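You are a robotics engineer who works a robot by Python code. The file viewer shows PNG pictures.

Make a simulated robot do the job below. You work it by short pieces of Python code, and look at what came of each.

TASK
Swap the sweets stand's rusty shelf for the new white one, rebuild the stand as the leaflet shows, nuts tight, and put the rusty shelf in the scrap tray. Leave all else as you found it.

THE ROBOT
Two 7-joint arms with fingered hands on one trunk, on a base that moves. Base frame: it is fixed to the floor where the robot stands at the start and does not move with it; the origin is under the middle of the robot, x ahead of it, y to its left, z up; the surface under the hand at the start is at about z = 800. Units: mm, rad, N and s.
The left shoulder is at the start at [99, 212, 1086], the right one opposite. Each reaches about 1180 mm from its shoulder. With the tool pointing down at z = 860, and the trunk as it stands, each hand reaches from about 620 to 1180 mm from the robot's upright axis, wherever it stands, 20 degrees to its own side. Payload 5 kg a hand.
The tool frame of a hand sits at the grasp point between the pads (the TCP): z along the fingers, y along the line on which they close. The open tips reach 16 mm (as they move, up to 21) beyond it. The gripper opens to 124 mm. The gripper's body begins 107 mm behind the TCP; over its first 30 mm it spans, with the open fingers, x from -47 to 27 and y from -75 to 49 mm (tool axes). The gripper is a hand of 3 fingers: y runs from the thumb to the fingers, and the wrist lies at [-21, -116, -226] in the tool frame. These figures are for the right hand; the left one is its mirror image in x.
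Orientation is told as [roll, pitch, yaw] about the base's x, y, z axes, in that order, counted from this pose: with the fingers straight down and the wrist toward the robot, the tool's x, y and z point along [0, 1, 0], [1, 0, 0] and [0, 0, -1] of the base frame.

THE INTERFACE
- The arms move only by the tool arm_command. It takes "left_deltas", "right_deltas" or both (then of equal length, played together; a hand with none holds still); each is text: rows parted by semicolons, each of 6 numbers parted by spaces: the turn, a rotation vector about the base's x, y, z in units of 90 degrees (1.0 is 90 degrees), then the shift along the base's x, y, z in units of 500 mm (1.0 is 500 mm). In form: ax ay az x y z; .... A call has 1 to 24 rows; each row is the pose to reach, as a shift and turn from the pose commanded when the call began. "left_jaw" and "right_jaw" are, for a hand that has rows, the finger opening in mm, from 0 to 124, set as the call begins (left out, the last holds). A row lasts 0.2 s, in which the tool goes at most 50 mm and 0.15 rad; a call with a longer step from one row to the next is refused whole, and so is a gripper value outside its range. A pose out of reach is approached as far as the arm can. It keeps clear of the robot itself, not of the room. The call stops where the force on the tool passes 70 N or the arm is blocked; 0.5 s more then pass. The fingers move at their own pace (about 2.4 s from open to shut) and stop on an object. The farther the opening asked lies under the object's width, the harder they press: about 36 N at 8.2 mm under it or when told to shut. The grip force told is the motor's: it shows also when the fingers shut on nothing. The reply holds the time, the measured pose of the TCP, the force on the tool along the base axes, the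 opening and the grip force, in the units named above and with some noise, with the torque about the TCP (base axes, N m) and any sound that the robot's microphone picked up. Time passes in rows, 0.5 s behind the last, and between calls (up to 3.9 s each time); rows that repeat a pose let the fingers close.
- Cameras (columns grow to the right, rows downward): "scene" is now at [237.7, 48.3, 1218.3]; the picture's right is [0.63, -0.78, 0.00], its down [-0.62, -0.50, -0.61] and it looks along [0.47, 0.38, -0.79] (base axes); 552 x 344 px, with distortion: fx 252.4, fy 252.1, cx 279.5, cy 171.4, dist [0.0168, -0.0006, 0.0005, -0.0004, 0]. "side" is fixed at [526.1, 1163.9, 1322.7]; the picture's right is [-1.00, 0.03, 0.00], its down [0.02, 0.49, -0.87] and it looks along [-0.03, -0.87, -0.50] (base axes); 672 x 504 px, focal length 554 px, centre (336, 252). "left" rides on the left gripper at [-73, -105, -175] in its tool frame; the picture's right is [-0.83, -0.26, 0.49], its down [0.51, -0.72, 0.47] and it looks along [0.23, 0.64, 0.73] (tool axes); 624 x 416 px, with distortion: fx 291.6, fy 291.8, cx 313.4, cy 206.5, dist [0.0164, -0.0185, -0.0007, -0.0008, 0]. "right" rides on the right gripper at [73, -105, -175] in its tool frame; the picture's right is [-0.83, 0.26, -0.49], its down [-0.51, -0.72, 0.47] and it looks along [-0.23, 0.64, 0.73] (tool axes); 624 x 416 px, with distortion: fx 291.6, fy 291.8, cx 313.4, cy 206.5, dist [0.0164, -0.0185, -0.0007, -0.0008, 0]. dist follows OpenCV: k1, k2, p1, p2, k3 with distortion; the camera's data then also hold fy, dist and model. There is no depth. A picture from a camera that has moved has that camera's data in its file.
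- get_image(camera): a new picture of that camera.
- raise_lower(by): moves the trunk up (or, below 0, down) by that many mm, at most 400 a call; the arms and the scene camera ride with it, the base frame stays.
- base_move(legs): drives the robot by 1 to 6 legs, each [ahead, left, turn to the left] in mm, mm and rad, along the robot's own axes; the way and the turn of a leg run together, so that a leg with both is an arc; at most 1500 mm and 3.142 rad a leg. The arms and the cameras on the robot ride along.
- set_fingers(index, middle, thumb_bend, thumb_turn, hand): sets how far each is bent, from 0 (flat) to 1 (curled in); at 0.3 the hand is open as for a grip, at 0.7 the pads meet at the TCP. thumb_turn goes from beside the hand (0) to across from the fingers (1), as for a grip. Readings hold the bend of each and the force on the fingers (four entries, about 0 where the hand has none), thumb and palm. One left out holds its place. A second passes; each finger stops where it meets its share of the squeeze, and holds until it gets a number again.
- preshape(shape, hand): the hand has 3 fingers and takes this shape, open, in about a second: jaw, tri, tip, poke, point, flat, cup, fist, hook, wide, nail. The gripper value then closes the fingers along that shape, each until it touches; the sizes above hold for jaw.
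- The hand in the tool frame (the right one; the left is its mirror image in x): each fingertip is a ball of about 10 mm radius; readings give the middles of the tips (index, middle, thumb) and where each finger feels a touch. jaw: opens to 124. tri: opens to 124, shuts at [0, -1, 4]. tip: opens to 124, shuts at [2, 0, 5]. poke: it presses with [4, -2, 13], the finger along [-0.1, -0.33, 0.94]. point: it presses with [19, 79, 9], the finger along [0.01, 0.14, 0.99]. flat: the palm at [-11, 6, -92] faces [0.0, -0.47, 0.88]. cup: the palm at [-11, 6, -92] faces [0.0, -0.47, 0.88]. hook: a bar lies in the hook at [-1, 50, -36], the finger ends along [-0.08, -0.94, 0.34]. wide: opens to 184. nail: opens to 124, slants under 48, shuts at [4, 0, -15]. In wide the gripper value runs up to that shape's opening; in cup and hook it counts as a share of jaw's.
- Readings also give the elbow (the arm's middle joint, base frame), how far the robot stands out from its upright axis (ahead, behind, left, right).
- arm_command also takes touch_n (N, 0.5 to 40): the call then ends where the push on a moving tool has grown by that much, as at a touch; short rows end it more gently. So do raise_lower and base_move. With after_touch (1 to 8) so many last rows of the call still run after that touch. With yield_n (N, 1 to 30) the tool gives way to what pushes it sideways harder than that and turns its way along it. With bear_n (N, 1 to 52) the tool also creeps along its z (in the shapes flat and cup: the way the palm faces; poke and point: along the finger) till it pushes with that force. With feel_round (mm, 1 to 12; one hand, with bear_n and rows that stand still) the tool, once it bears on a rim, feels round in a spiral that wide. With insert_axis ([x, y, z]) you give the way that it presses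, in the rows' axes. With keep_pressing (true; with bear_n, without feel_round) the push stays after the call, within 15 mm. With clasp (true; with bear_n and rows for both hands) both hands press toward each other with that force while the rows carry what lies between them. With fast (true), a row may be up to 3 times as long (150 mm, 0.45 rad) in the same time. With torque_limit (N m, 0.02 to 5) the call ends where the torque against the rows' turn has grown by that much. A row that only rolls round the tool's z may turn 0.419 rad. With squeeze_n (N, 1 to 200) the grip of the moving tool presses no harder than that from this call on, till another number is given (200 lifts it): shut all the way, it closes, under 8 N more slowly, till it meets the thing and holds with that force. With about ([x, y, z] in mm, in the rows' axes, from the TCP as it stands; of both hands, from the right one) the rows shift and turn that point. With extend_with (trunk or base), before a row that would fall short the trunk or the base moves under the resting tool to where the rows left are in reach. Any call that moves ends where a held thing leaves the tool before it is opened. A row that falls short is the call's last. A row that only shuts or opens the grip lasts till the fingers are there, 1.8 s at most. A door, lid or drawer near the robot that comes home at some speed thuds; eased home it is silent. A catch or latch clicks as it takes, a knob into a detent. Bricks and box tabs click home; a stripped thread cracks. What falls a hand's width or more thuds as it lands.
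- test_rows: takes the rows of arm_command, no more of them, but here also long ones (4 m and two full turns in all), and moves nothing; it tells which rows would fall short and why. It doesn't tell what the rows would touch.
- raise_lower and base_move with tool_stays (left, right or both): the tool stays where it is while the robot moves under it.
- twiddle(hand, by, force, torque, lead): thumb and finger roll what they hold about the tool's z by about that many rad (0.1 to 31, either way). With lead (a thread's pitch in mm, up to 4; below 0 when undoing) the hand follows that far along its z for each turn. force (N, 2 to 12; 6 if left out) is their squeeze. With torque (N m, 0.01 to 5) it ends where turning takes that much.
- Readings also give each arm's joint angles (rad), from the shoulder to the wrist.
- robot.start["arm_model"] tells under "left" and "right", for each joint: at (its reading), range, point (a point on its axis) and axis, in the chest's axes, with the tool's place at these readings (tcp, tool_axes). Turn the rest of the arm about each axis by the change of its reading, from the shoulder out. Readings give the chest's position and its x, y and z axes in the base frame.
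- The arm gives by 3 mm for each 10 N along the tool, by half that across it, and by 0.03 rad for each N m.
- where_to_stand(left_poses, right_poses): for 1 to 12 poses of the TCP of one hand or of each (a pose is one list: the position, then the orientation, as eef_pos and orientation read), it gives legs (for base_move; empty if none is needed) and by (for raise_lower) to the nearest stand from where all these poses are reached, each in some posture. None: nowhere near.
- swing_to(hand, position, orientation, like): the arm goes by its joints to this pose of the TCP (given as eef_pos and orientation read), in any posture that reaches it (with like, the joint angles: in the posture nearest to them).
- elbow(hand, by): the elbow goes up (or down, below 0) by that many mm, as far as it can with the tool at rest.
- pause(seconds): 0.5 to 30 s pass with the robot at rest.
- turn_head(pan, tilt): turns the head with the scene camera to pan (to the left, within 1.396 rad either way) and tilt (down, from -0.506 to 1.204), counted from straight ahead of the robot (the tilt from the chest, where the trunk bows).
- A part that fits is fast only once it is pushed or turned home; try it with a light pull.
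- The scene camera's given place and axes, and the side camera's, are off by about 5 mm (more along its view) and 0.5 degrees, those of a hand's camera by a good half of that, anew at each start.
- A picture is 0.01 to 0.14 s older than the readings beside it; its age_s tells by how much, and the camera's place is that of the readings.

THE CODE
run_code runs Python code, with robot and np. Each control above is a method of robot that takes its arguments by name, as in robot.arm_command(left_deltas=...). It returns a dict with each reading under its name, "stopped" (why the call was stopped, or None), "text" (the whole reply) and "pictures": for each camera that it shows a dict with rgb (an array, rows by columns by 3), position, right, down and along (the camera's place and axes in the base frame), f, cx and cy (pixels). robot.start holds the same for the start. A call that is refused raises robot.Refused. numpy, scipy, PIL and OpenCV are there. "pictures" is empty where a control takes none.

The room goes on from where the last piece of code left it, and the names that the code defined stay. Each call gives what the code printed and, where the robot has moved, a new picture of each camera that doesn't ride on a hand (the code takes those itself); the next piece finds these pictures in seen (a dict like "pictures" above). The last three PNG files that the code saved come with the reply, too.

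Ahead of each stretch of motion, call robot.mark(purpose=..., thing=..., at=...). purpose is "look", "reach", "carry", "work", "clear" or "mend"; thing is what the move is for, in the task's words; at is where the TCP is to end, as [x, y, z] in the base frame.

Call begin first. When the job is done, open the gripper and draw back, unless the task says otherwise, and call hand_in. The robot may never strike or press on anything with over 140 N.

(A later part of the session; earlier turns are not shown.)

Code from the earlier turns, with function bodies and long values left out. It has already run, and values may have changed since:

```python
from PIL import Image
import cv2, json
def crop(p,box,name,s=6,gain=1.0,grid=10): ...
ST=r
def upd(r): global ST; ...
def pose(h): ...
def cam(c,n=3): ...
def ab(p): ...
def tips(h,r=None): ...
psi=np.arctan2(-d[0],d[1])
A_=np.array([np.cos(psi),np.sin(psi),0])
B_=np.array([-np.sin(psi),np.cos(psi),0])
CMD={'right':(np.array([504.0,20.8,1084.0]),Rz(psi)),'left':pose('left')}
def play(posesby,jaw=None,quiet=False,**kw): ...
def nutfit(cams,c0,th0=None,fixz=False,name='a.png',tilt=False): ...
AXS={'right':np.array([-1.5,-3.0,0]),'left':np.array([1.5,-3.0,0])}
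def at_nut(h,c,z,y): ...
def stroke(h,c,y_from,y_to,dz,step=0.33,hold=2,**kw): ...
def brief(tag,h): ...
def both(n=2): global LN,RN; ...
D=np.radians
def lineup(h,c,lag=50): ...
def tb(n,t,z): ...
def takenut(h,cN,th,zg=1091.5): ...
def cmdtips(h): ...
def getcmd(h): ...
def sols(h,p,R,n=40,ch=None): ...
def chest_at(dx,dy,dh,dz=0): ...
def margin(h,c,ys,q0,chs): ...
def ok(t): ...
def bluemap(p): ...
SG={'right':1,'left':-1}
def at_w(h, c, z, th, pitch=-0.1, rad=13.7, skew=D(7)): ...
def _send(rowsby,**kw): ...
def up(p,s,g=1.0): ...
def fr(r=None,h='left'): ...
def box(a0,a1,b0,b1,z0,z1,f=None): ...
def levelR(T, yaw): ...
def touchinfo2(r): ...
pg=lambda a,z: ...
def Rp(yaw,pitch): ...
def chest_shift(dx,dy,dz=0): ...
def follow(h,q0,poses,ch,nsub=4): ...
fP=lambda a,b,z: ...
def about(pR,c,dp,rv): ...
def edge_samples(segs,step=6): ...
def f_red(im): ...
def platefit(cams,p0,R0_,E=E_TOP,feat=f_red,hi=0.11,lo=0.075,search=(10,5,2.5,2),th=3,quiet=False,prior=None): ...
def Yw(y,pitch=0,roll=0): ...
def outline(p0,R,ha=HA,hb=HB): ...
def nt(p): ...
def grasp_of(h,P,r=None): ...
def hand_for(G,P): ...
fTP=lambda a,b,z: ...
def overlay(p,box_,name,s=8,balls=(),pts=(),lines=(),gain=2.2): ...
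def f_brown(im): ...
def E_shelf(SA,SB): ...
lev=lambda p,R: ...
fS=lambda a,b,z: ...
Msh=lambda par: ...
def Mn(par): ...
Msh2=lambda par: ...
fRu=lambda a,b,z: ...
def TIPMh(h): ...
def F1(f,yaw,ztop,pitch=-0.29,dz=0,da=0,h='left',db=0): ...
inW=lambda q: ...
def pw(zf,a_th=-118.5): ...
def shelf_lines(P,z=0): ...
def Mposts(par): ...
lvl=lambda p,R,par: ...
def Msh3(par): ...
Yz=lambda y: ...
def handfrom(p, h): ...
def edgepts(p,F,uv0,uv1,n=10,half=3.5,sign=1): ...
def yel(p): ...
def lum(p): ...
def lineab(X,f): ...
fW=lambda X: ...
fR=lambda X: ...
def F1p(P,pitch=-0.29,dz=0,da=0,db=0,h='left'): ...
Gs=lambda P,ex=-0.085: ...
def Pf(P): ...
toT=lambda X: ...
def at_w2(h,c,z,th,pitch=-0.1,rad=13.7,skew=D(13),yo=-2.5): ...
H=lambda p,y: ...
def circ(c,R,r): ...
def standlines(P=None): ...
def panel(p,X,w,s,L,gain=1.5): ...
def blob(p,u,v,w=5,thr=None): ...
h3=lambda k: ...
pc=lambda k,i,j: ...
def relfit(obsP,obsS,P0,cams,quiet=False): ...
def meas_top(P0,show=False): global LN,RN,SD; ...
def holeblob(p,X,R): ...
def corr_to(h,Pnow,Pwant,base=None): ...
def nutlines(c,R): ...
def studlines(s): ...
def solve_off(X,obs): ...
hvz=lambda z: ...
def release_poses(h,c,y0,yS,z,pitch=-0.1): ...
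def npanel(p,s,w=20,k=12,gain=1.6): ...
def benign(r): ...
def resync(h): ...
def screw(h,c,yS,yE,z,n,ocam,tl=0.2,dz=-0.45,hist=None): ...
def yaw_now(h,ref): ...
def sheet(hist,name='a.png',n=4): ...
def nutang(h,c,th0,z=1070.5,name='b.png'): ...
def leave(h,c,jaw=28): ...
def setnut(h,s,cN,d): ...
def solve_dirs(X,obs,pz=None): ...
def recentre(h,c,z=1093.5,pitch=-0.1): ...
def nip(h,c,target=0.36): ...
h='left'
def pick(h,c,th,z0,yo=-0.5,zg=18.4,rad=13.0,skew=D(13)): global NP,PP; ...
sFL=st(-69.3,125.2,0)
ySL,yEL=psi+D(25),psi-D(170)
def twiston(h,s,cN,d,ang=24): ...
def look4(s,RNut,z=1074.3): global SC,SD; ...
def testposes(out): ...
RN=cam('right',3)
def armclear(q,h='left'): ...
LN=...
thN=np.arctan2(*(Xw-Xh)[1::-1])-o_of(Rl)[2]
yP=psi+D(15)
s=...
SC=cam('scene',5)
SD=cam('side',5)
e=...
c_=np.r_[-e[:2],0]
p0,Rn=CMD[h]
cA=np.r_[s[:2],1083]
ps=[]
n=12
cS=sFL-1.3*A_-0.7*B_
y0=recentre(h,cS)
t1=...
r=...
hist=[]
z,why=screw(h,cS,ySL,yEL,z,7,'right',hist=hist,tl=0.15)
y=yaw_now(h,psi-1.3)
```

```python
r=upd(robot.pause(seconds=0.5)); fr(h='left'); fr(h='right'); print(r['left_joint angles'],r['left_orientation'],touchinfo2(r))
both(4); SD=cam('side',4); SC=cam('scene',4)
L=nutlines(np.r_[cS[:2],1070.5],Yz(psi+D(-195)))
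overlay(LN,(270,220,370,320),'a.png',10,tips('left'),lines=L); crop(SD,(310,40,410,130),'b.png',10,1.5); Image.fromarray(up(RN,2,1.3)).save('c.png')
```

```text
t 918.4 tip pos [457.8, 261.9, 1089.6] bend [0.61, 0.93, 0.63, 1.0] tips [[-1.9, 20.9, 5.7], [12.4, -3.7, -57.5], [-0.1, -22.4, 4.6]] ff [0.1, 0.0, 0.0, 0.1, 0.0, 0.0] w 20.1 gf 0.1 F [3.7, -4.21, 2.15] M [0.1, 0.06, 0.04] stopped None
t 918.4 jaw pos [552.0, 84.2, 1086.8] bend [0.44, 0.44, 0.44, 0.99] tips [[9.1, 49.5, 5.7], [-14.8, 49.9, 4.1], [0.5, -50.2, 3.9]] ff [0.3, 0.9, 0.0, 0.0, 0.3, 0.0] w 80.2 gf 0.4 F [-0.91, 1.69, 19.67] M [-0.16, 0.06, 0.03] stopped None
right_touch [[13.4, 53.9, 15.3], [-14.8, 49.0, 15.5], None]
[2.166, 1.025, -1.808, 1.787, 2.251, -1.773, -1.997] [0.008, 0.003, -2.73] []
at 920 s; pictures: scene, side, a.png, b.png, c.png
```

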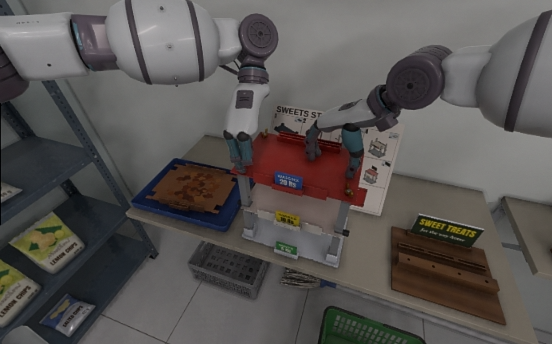

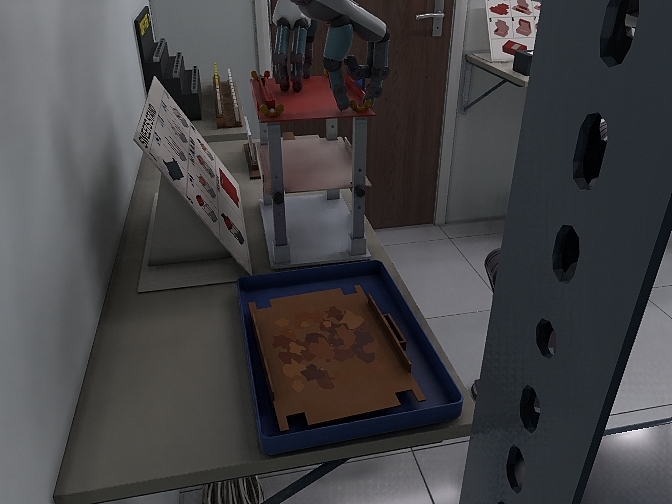

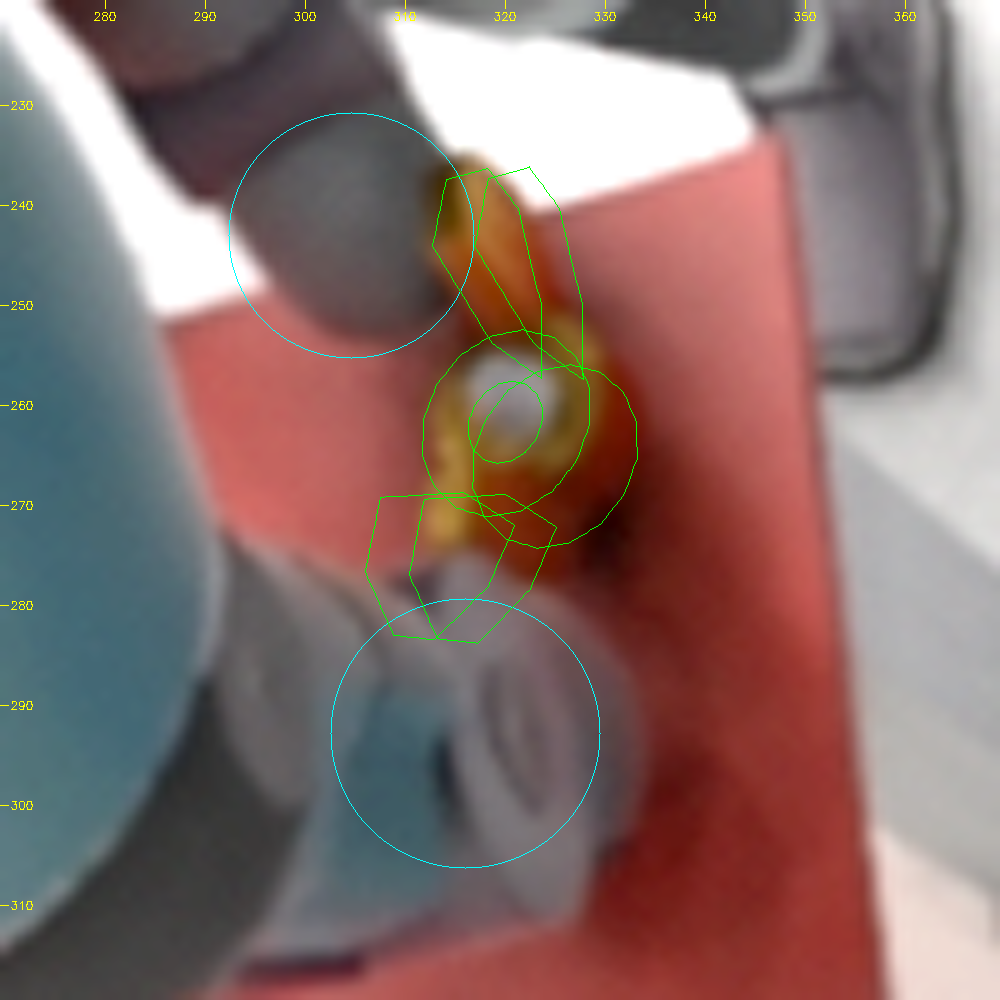

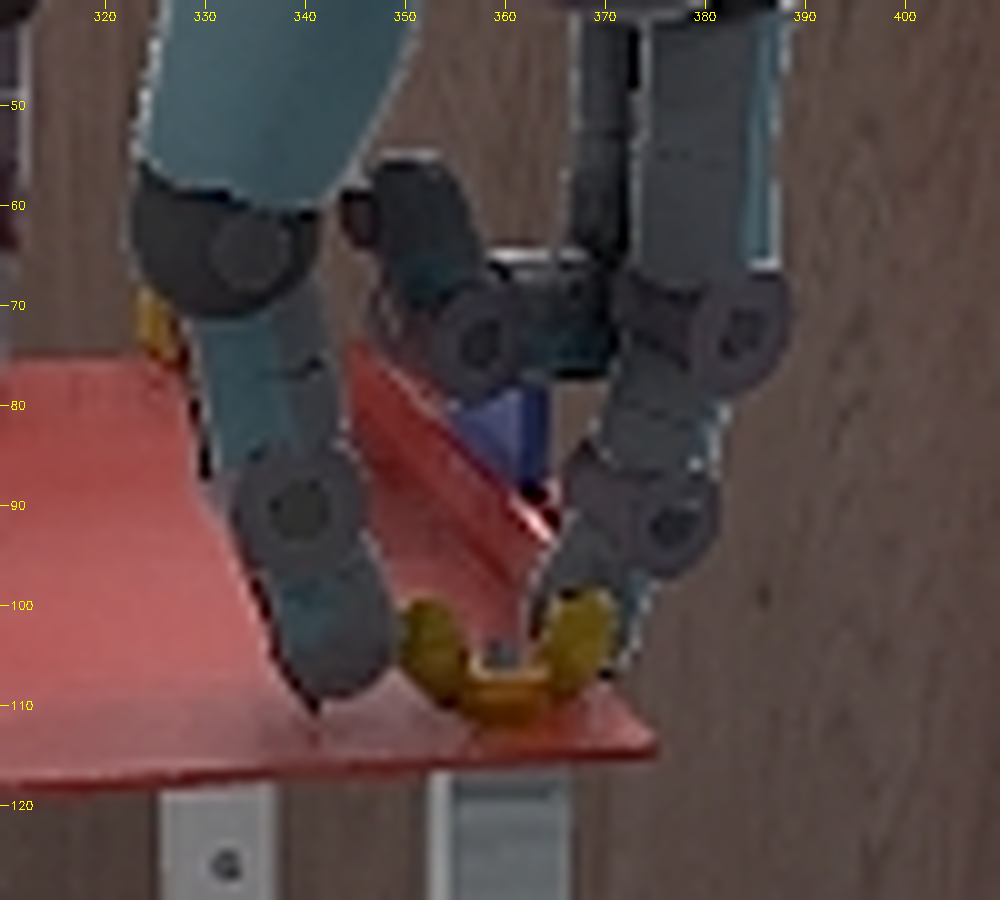

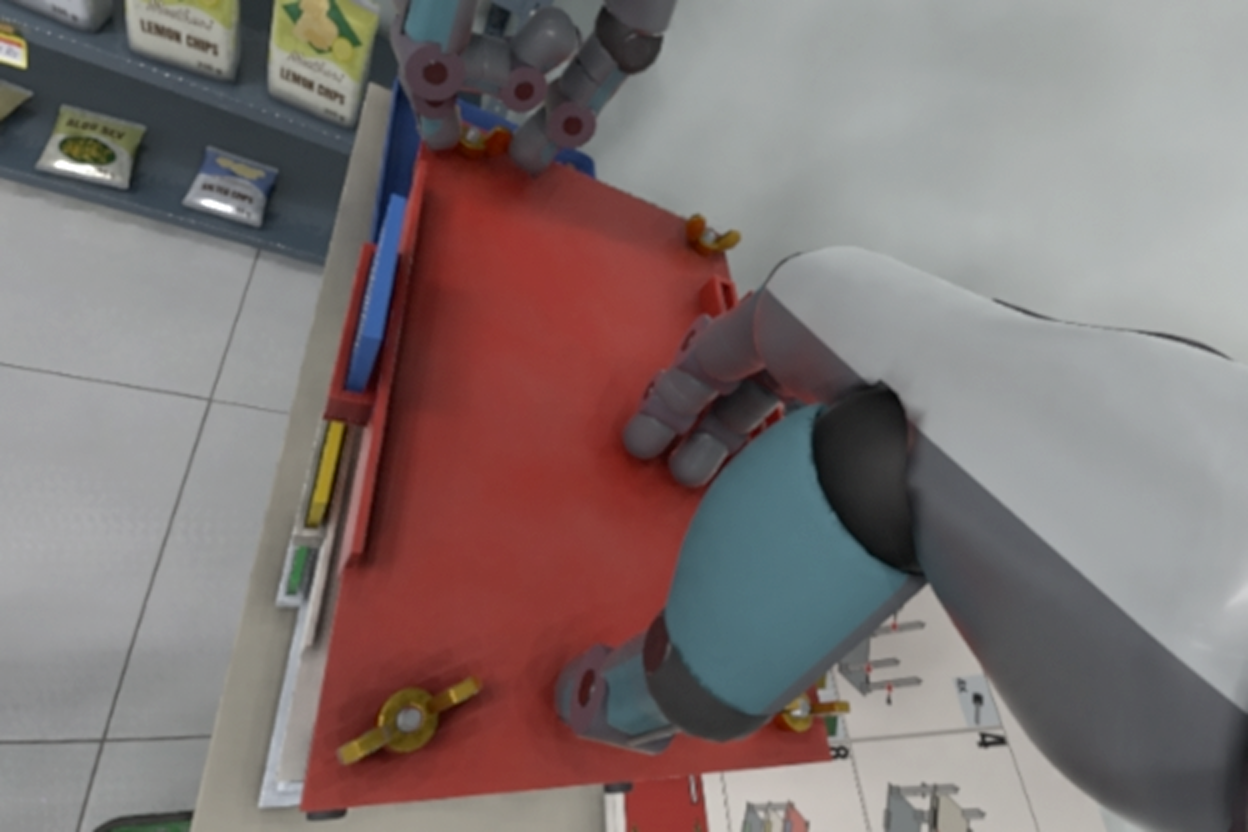

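```python
resync(h); y=yaw_now(h,psi-2.0); c2=cS-1.8*A_
r=play({h:[at_nut(h,cS*(1-f)+c2*f,1089.6,y+dy) for f,dy in ((.3,.12),(.7,.25),(1,.36),(1,.38))]},jaw={h:24},quiet=True); brief('back',h)
if r['stopped']: resync(h)
fr(h='right'); cS=c2
LN=cam('left',3); overlay(LN,(270,220,370,320),'a.png',10,tips('left'),lines=nutlines(np.r_[cS[:2],1070.5],Yz(psi+D(-190))))
y=yaw_now(h,psi-2.0)
r=stroke(h,cS,y,y-0.95,1089.3-CMD[h][0][2],step=0.07,hold=2,torque_limit=0.35,jaw={h:13}); brief('tight',h)
if r['stopped']: resync(h)
print(np.degrees(yaw_now(h,psi-2.5)-psi),r[h+'_fingertips'],touchinfo2(r)); fr(h='right')
LN=cam('left',3); SD=cam('side',3); overlay(LN,(270,220,370,320),'b.png',10,tips('left')); crop(SD,(310,40,410,130),'c.png',10,1.5)
```

```text
back t 925.6 stop None z 1089.9 err [0.4 0.3 0.3] F [-0.6, -1.1, 1.0] Mz 0.01 w 23.2 touch None ff [0. 0. 0.] []
t 925.6 jaw pos [551.9, 84.7, 1086.7] bend [0.44, 0.45, 0.44, 1.0] tips [[8.7, 50.5, 4.7], [-15.3, 49.1, 3.3], [0.5, -50.2, 3.9]] ff [0.2, 1.0, 0.0, 0.1, 0.3, 0.0] w 80.2 gf 0.7 F [-0.2, 1.3, 16.0] M [-0.17, 0.09, 0.04] stopped None
right_touch [[14.4, 54.0, 15.0], [-16.3, 48.4, 15.5], [4.6, -56.4, 14.9]]
tight t 931.1 stop stopped in row 16 (left hand): the held thing left the tool; the commanded pose is now the measured one z 1092.0 err [-0.1 -1.   0.2] F [-0.4, -6.8, 0.7] Mz 0.02 w 13.9 touch None ff [0.  0.  0.2] []
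-195.46945009097834 [[-1.9, 15.7, 4.7], [13.6, -4.2, -56.3], [1.8, -17.7, 3.3]] ["left joints allow a turn about the tool's z of: [0.698, -5.061]", 'stopped in row 16 (left hand): the held thing left the tool; the commanded pose is now the measured one']
t 931.1 jaw pos [551.9, 84.4, 1086.8] bend [0.44, 0.45, 0.44, 0.99] tips [[8.7, 50.5, 4.7], [-14.7, 49.2, 3.5], [0.5, -50.2, 3.9]] ff [0.4, 0.9, 0.0, 0.0, 0.2, 0.0] w 80.0 gf 0.5 F [0.4, 2.2, 15.3] M [-0.18, 0.1, 0.0] stopped stopped in row 16 (left hand): the held thing left the tool; the commanded pose is now the measured one
right_touch [[14.2, 53.5, 14.6], [-15.3, 49.6, 15.4], [5.5, -55.6, 14.8]]
at 932 s; pictures: scene, side, a.png, b.png, c.png
```

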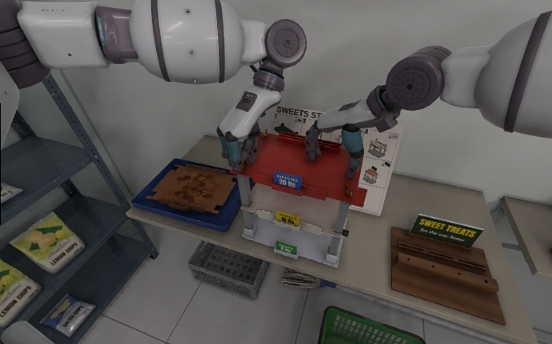

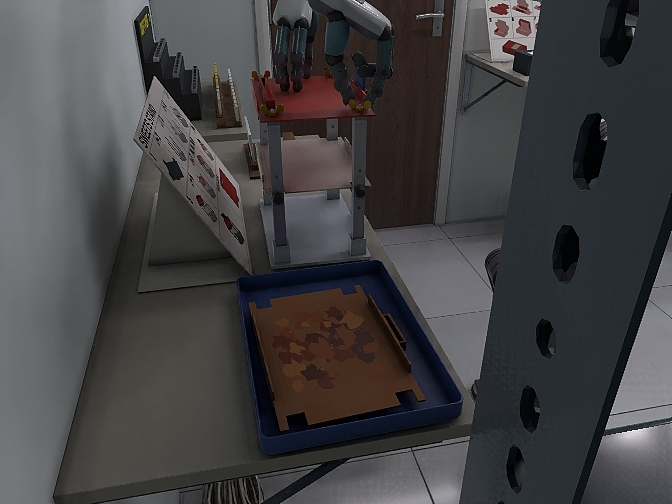

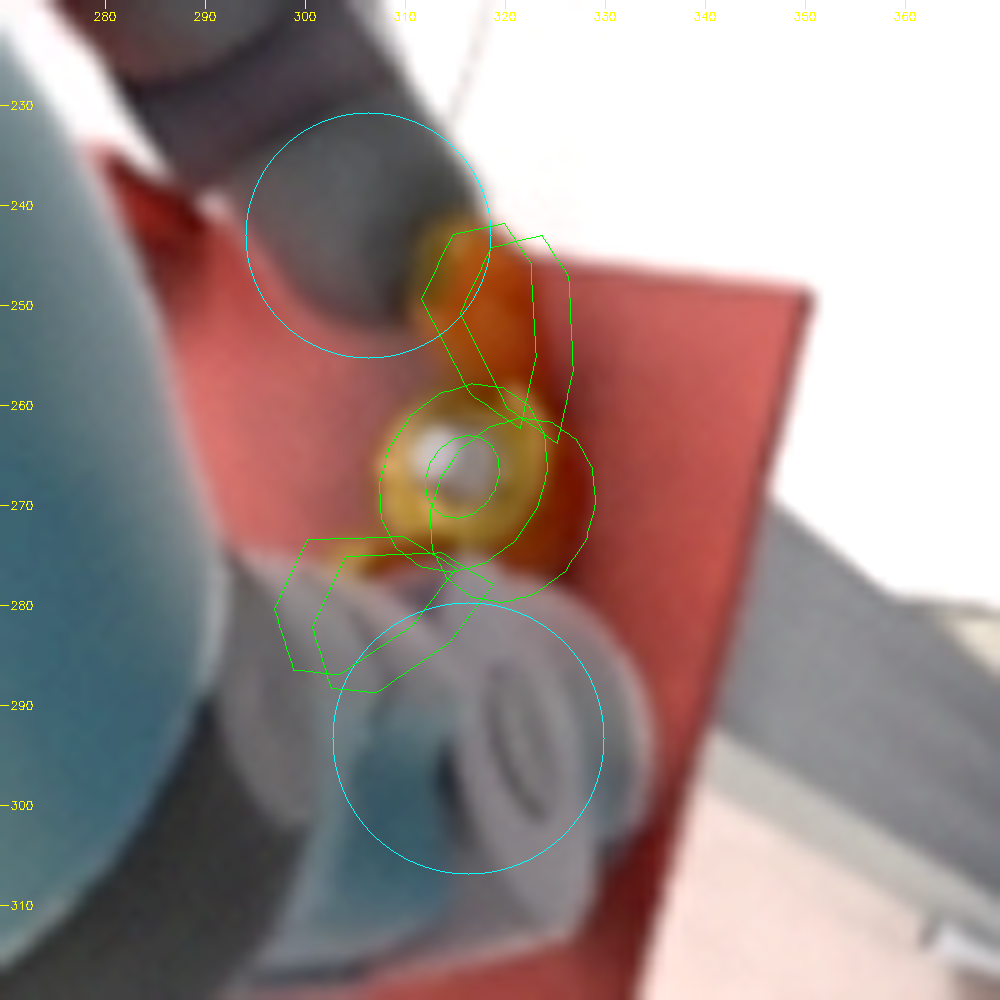

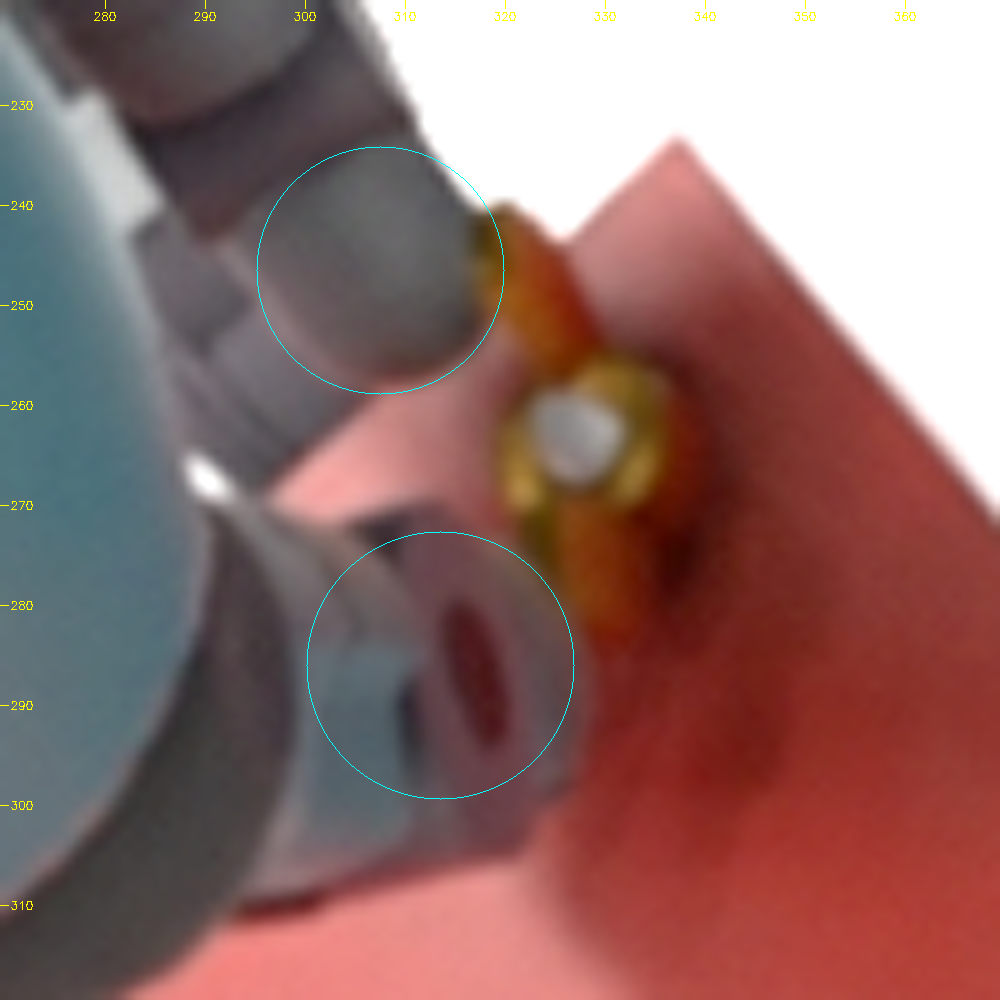

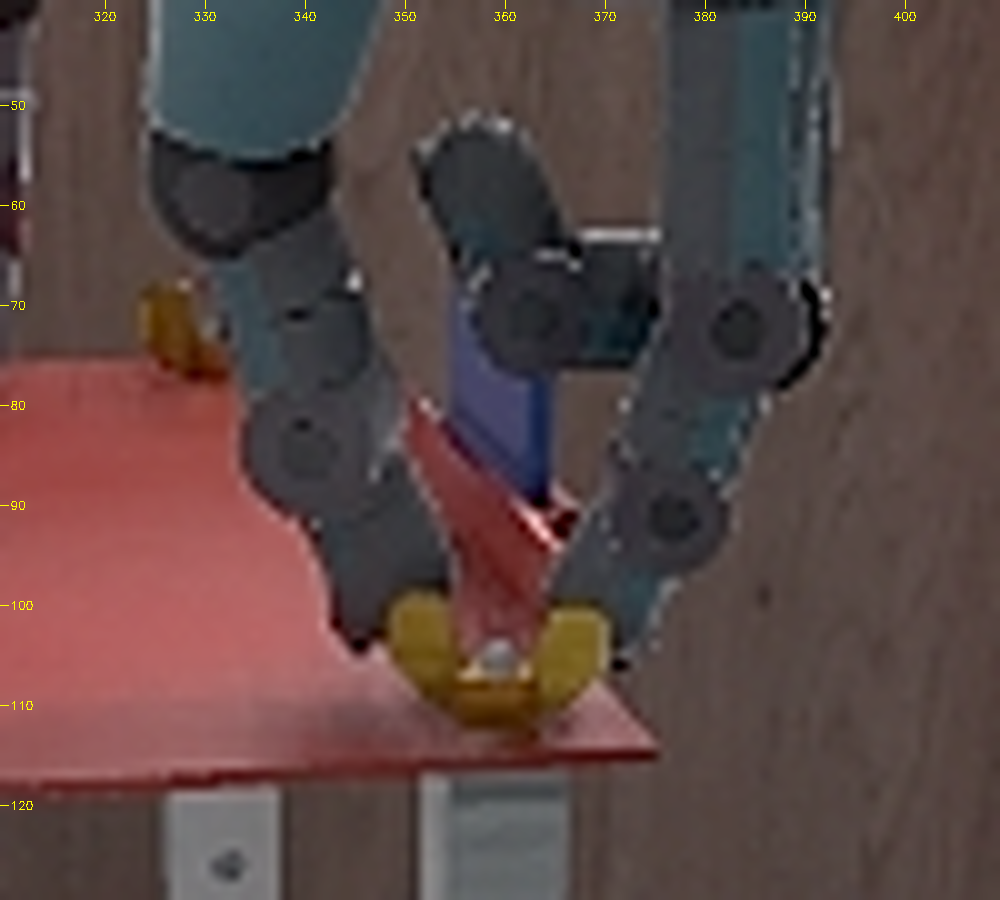

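```python
print(ST['text'])
p,R=pose('left'); print('hand axis vs nut',ab(p+R@AXS['left'])-ab(cS))
print(CMD['left'][0],getcmd('left'),getcmd('right'))
both(4); SD=cam('side',4); SC=cam('scene',4)
Image.fromarray(up(SC,2.5,1.3)).save('a.png'); Image.fromarray(up(LN,2,1.1)).save('b.png'); crop(SD,(220,0,420,280),'c.png',4,1.5)
```

```text
time_s: 931.1
left_eef_pos: [450.5, 261.1, 1092.0]
left_orientation: [0.0, -0.005, 3.021]
left_force: [-0.4, -6.8, 0.7]
left_moment: [0.13, -0.03, 0.02]
left_grip_width: 13.9
left_finger_force: 0.0
left_shape: tip
left_bend: [0.64, 0.93, 0.66, 1.0]
left_finger forces: [0.0, 0.0, 0.1, 0.0, 0.2, 0.0]
left_fingertips: [[-1.9, 15.7, 4.7], [13.6, -4.2, -56.3], [1.8, -17.7, 3.3]]
left_joint angles: [2.21, 0.939, -1.864, 1.84, 2.131, -1.944, -2.382]
left_elbow: [238.1, 524.6, 1362.7]
right_eef_pos: [551.9, 84.4, 1086.8]
right_orientation: [-0.006, -0.001, 1.338]
right_force: [0.4, 2.2, 15.3]
right_still pressing with: 20
right_moment: [-0.18, 0.1, 0.0]
right_grip_width: 80.0
right_finger_force: 0.5
right_shape: jaw
right_bend: [0.44, 0.45, 0.44, 0.99]
right_finger forces: [0.4, 0.9, 0.0, 0.0, 0.2, 0.0]
right_fingertips: [[8.7, 50.5, 4.7], [-14.7, 49.2, 3.5], [0.5, -50.2, 3.9]]
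right_touch: [[14.2, 53.5, 14.6], [-15.3, 49.6, 15.4], [5.5, -55.6, 14.8]]
right_joint angles: [2.264, 0.459, -1.923, 1.822, 1.801, -0.66, -0.01]
right_elbow: [410.3, -440.8, 1419.4]
left joints allow a turn about the tool's z of: [0.698, -5.061]
trunk travel left (down, up): [-483.0, 81.0]
robot x, y, heading: [-88.7, -70.1, 0.05]
stands out: [734.0, 260.0, 666.0, 477.0]
chest position: [-53.4, -69.4, 1302.3]
chest axes: [[0.9278, 0.0446, -0.3704], [-0.0477, 0.9989, 0.0006], [0.3701, 0.0171, 0.9289]]
head pan, tilt: [0.45, 0.721]
stopped in row 16 (left hand): the held thing left the tool; the commanded pose is now the measured one
hand axis vs nut [  -2.1   -4.8 1092. ]
[ 450.40980568  262.39228772 1092.24386787] [ 451.07647235  262.72562105 1092.24386787] [ 553.38514094   82.36970432 1075.00575879]
at 938 s; pictures: scene, side, a.png, b.png, c.png
```

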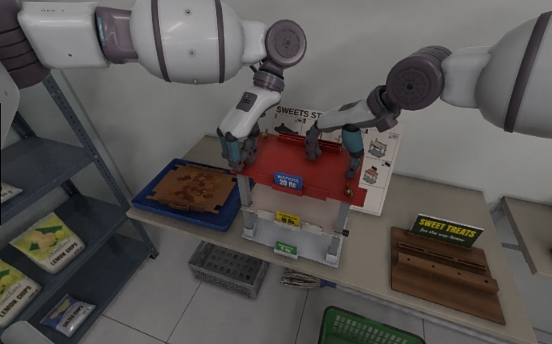

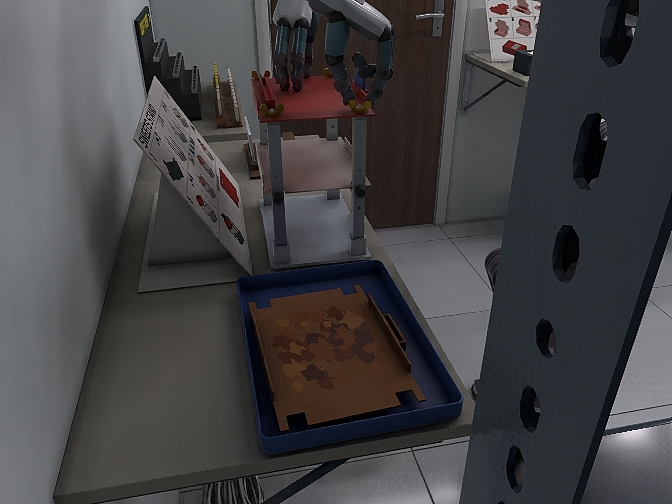

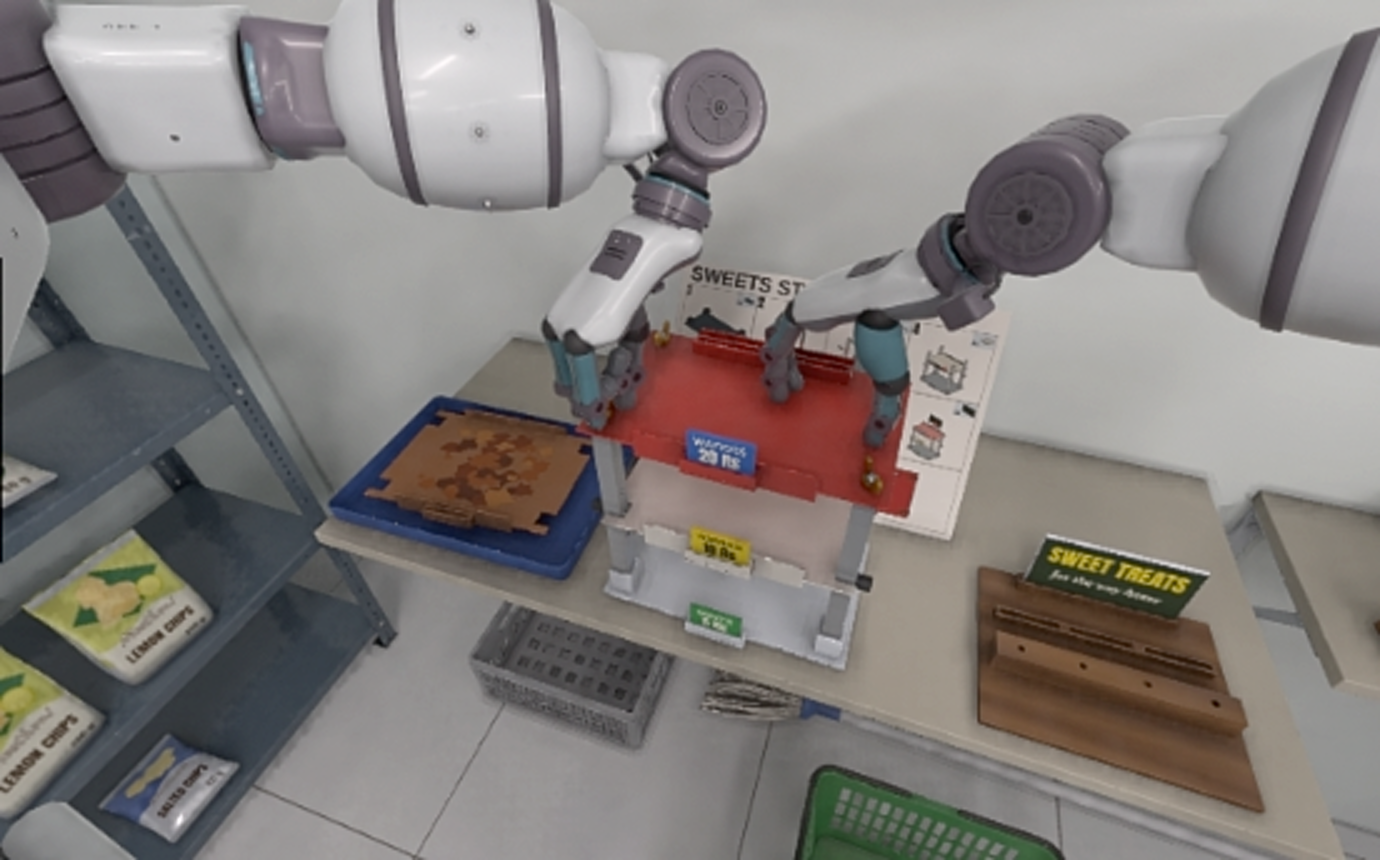

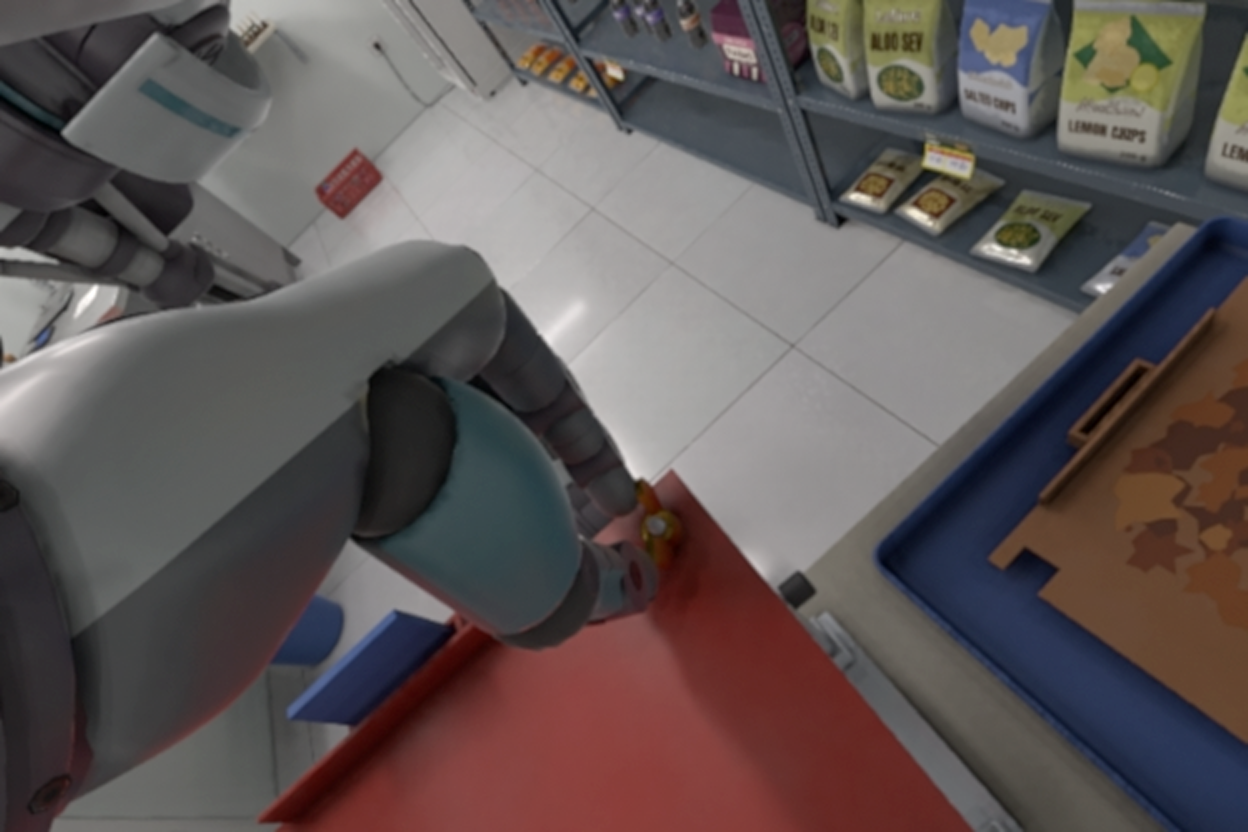

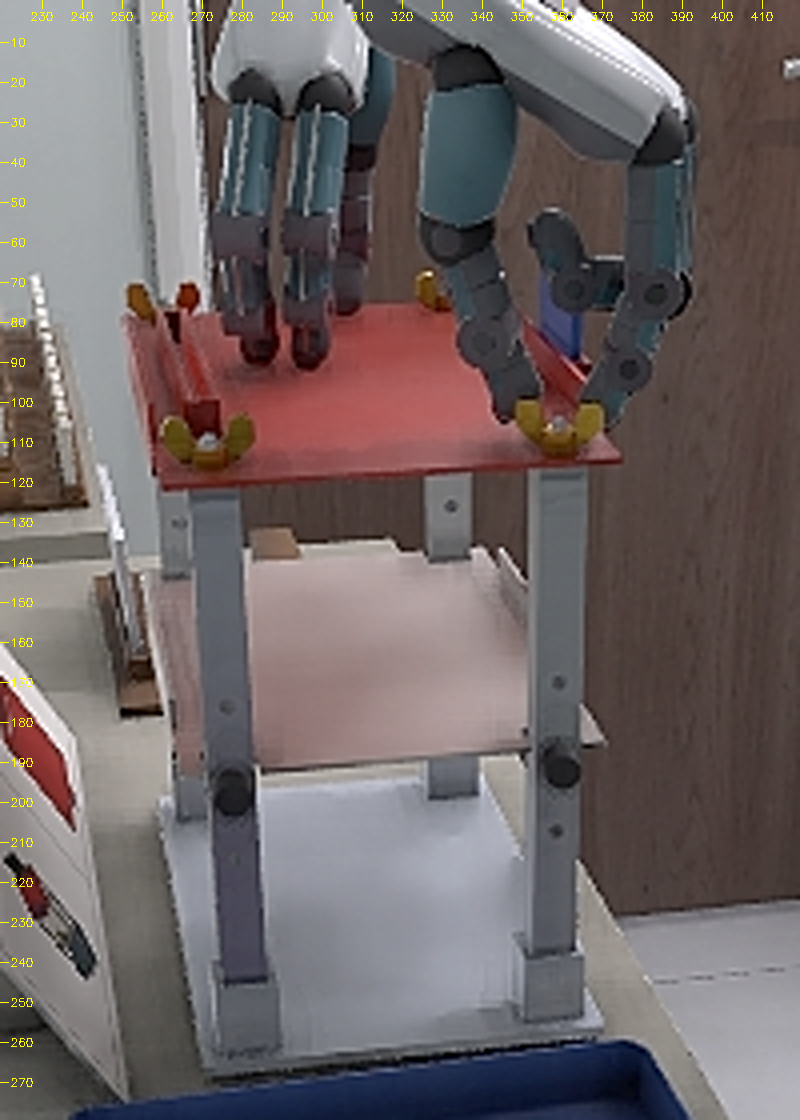

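```python
import inspect
LN=cam('left',3); RN=cam('right',3); SDn=cam('side',3); SCn=cam('scene',3)
Image.fromarray(np.hstack([cv2.resize(LN['rgb'],None,fx=1.5,fy=1.5),cv2.resize(RN['rgb'],None,fx=1.5,fy=1.5)])).save('a.png')
Image.fromarray(npanel(LN,cS,w=40,k=10)).save('b.png')
Image.fromarray(np.hstack([npanel(SDn,cS,w=30,k=12),npanel(SCn,cS,w=30,k=12)])).save('c.png')
print({k:ST[k] for k in ST if k not in('text','pictures')})
print(AXS,SG)
```

```text
{'stopped': 'stopped in row 16 (left hand): the held thing left the tool; the commanded pose is now the measured one', 'time_s': 931.1, 'left_eef_pos': [450.5, 261.1, 1092.0], 'left_orientation': [0.0, -0.005, 3.021], 'left_force': [-0.4, -6.8, 0.7], 'left_moment': [0.13, -0.03, 0.02], 'left_grip_width': 13.9, 'left_finger_force': 0.0, 'left_shape': 'tip', 'left_bend': [0.64, 0.93, 0.66, 1.0], 'left_finger forces': [0.0, 0.0, 0.1, 0.0, 0.2, 0.0], 'left_fingertips': [[-1.9, 15.7, 4.7], [13.6, -4.2, -56.3], [1.8, -17.7, 3.3]], 'left_joint angles': [2.21, 0.939, -1.864, 1.84, 2.131, -1.944, -2.382], 'left_elbow': [238.1, 524.6, 1362.7], 'right_eef_pos': [551.9, 84.4, 1086.8], 'right_orientation': [-0.006, -0.001, 1.338], 'right_force': [0.4, 2.2, 15.3], 'right_still pressing with': 20, 'right_moment': [-0.18, 0.1, 0.0], 'right_grip_width': 80.0, 'right_finger_force': 0.5, 'right_shape': 'jaw', 'right_bend': [0.44, 0.45, 0.44, 0.99], 'right_finger forces': [0.4, 0.9, 0.0, 0.0, 0.2, 0.0], 'right_fingertips': [[8.7, 50.5, 4.7], [-14.7, 49.2, 3.5], [0.5, -50.2, 3.9]], 'right_touch': [[14.2, 53.5, 14.6], [-15.3, 49.6, 15.4], [5.5, -55.6, 14.8]], 'right_joint angles': [2.264, 0.459, -1.923, 1.822, 1.801, -0.66, -0.01], 'right_elbow': [410.3, -440.8, 1419.4], "left joints allow a turn about the tool's z of": [0.698, -5.061], 'trunk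 travel left (down, up)': [-483.0, 81.0], 'robot x, y, heading': [-88.7, -70.1, 0.05], 'stands out': [734.0, 260.0, 666.0, 477.0], 'chest position': [-53.4, -69.4, 1302.3], 'chest axes': [[0.9278, 0.0446, -0.3704], [-0.0477, 0.9989, 0.0006], [0.3701, 0.0171, 0.9289]], 'head pan, tilt': [0.45, 0.721], 'stopped in row 16 (left hand)': 'the held thing left the tool; the commanded pose is now the measured one'}
{'right': array([1.5, 1.5, 0. ]), 'left': array([-1.5,  1. ,  0. ])} {'right': 1, 'left': -1}
at 943 s; pictures: b.png, tmp.png, c.png
```

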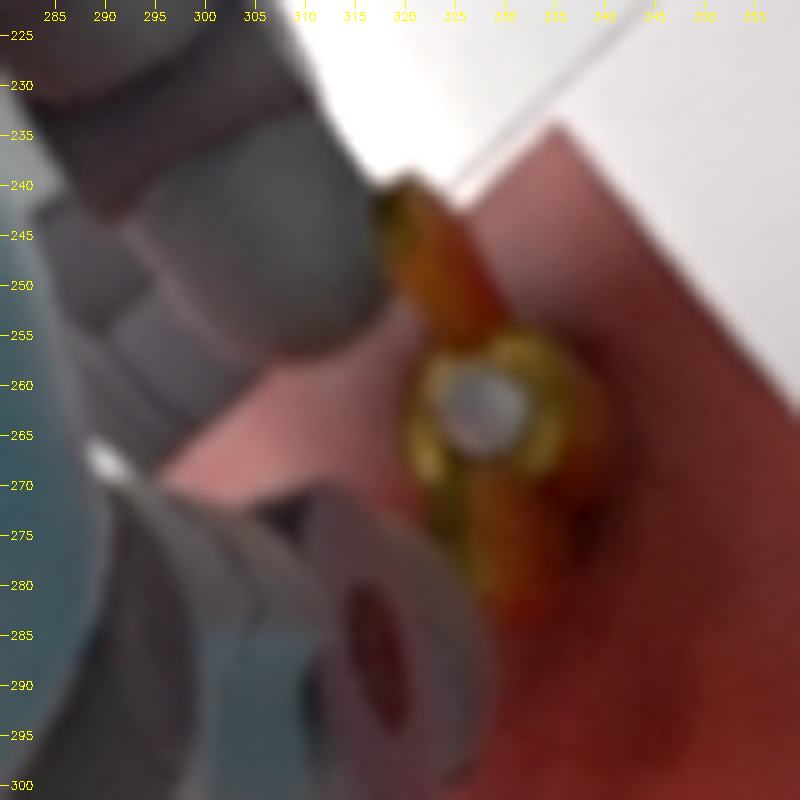

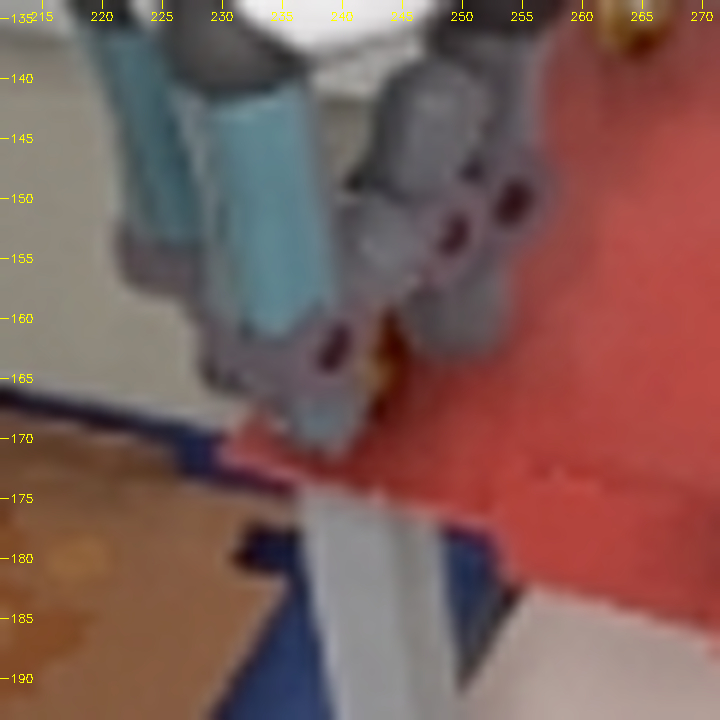

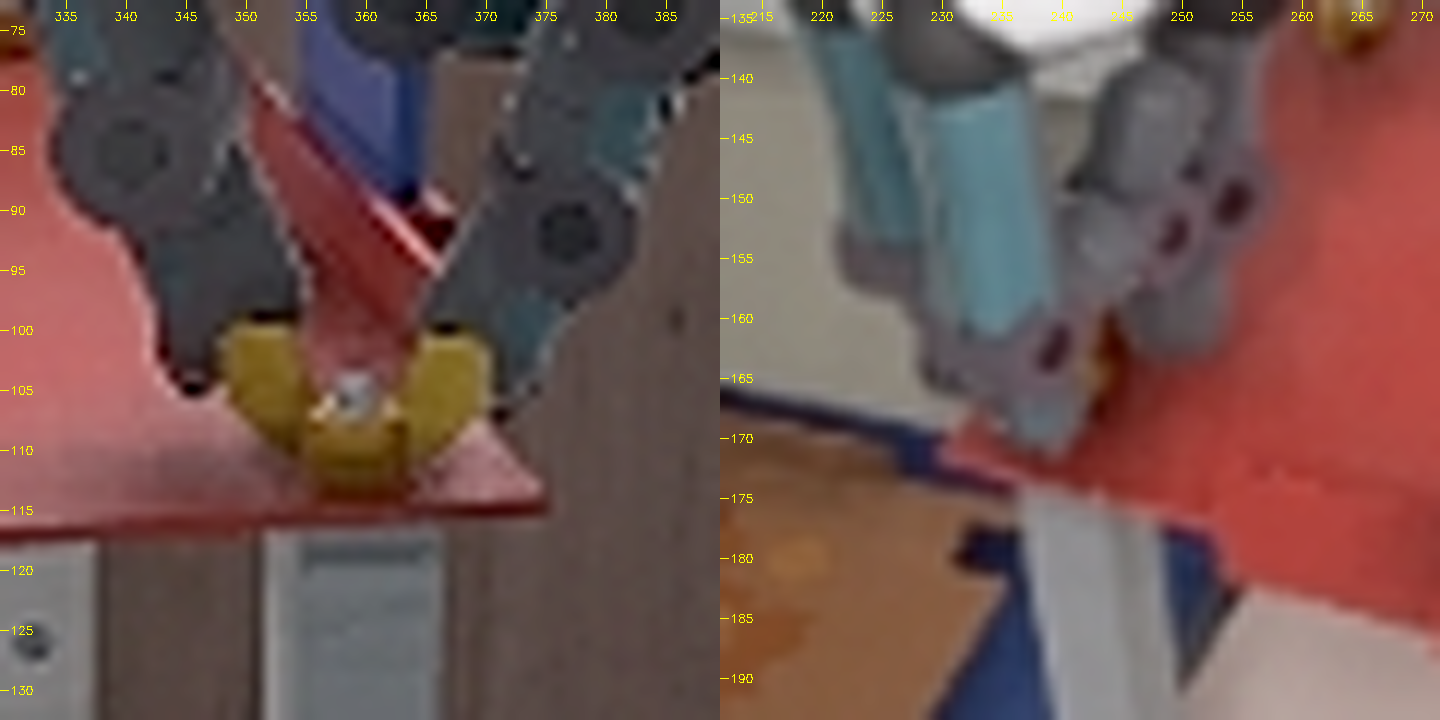

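```python
cN,th=nutfit([LN],np.r_[cS[:2],1070.5],psi-D(190),fixz=True,name='a.png')
cN2,th2=nutfit([LN,SDn],np.r_[cS[:2],1070.5],psi-D(190),fixz=False,name='b.png')
print(ab(cS))
Image.fromarray(np.hstack([cv2.resize(LN['rgb'],None,fx=1.5,fy=1.5),cv2.resize(RN['rgb'],None,fx=1.5,fy=1.5)])).save('c.png')
print([ (j['range']) for j in robot.start['arm_model']['left']['joints']] if 'joints' in robot.start['arm_model']['left'] else robot.start['arm_model']['left'])
```

```text
nut [ 452.5  272.  1070.5] ab [ -70.3  128.5 1070.5] wing deg rel stand 162.3 score -2.32 
nut [ 452.8  271.7 1069.5] ab [ -70.1  128.2 1069.5] wing deg rel stand 161.5 score -6.13 
[-72.4 124.5   0. ]
{'at': [0.92084, 1.72962, 0.34418, 2.29808, 1.67185, -1.46032, 0.7765], 'range': [[-1.15192, 2.96706], [-0.40143, 2.56563], [-2.56563, 2.56563], [0.03491, 2.51327], [-2.86234, 2.86234], [-2.00713, 2.00713], [-3.00197, 3.00197]], 'point': [[20.0, 127.9, 0.0], [20.0, 211.7, 0.0], [1.9, 353.4, 13.7], [-29.3, 682.2, 79.9], [18.6, 609.0, 196.6], [112.0, 399.9, 390.8], [164.6, 399.9, 374.9]], 'axis': [[0.0, -1.0, 0.0], [0.6052, 0.0, 0.7961], [0.1259, -0.9874, -0.0957], [0.9442, 0.1489, -0.2939], [-0.3111, 0.6963, -0.6468], [-0.2031, -0.7135, -0.6705], [-0.9571, 0.0, 0.2899]], 'slides': [False, False, False, False, False, False, False], 'tcp': [338.5, 378.5, 277.0], 'tool_axes': [[0.0, 1.0, -0.0003], [0.8075, 0.0002, 0.5899], [0.5899, -0.0002, -0.8075]]}
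at 943 s; pictures: a.png, b.png, c.png
```

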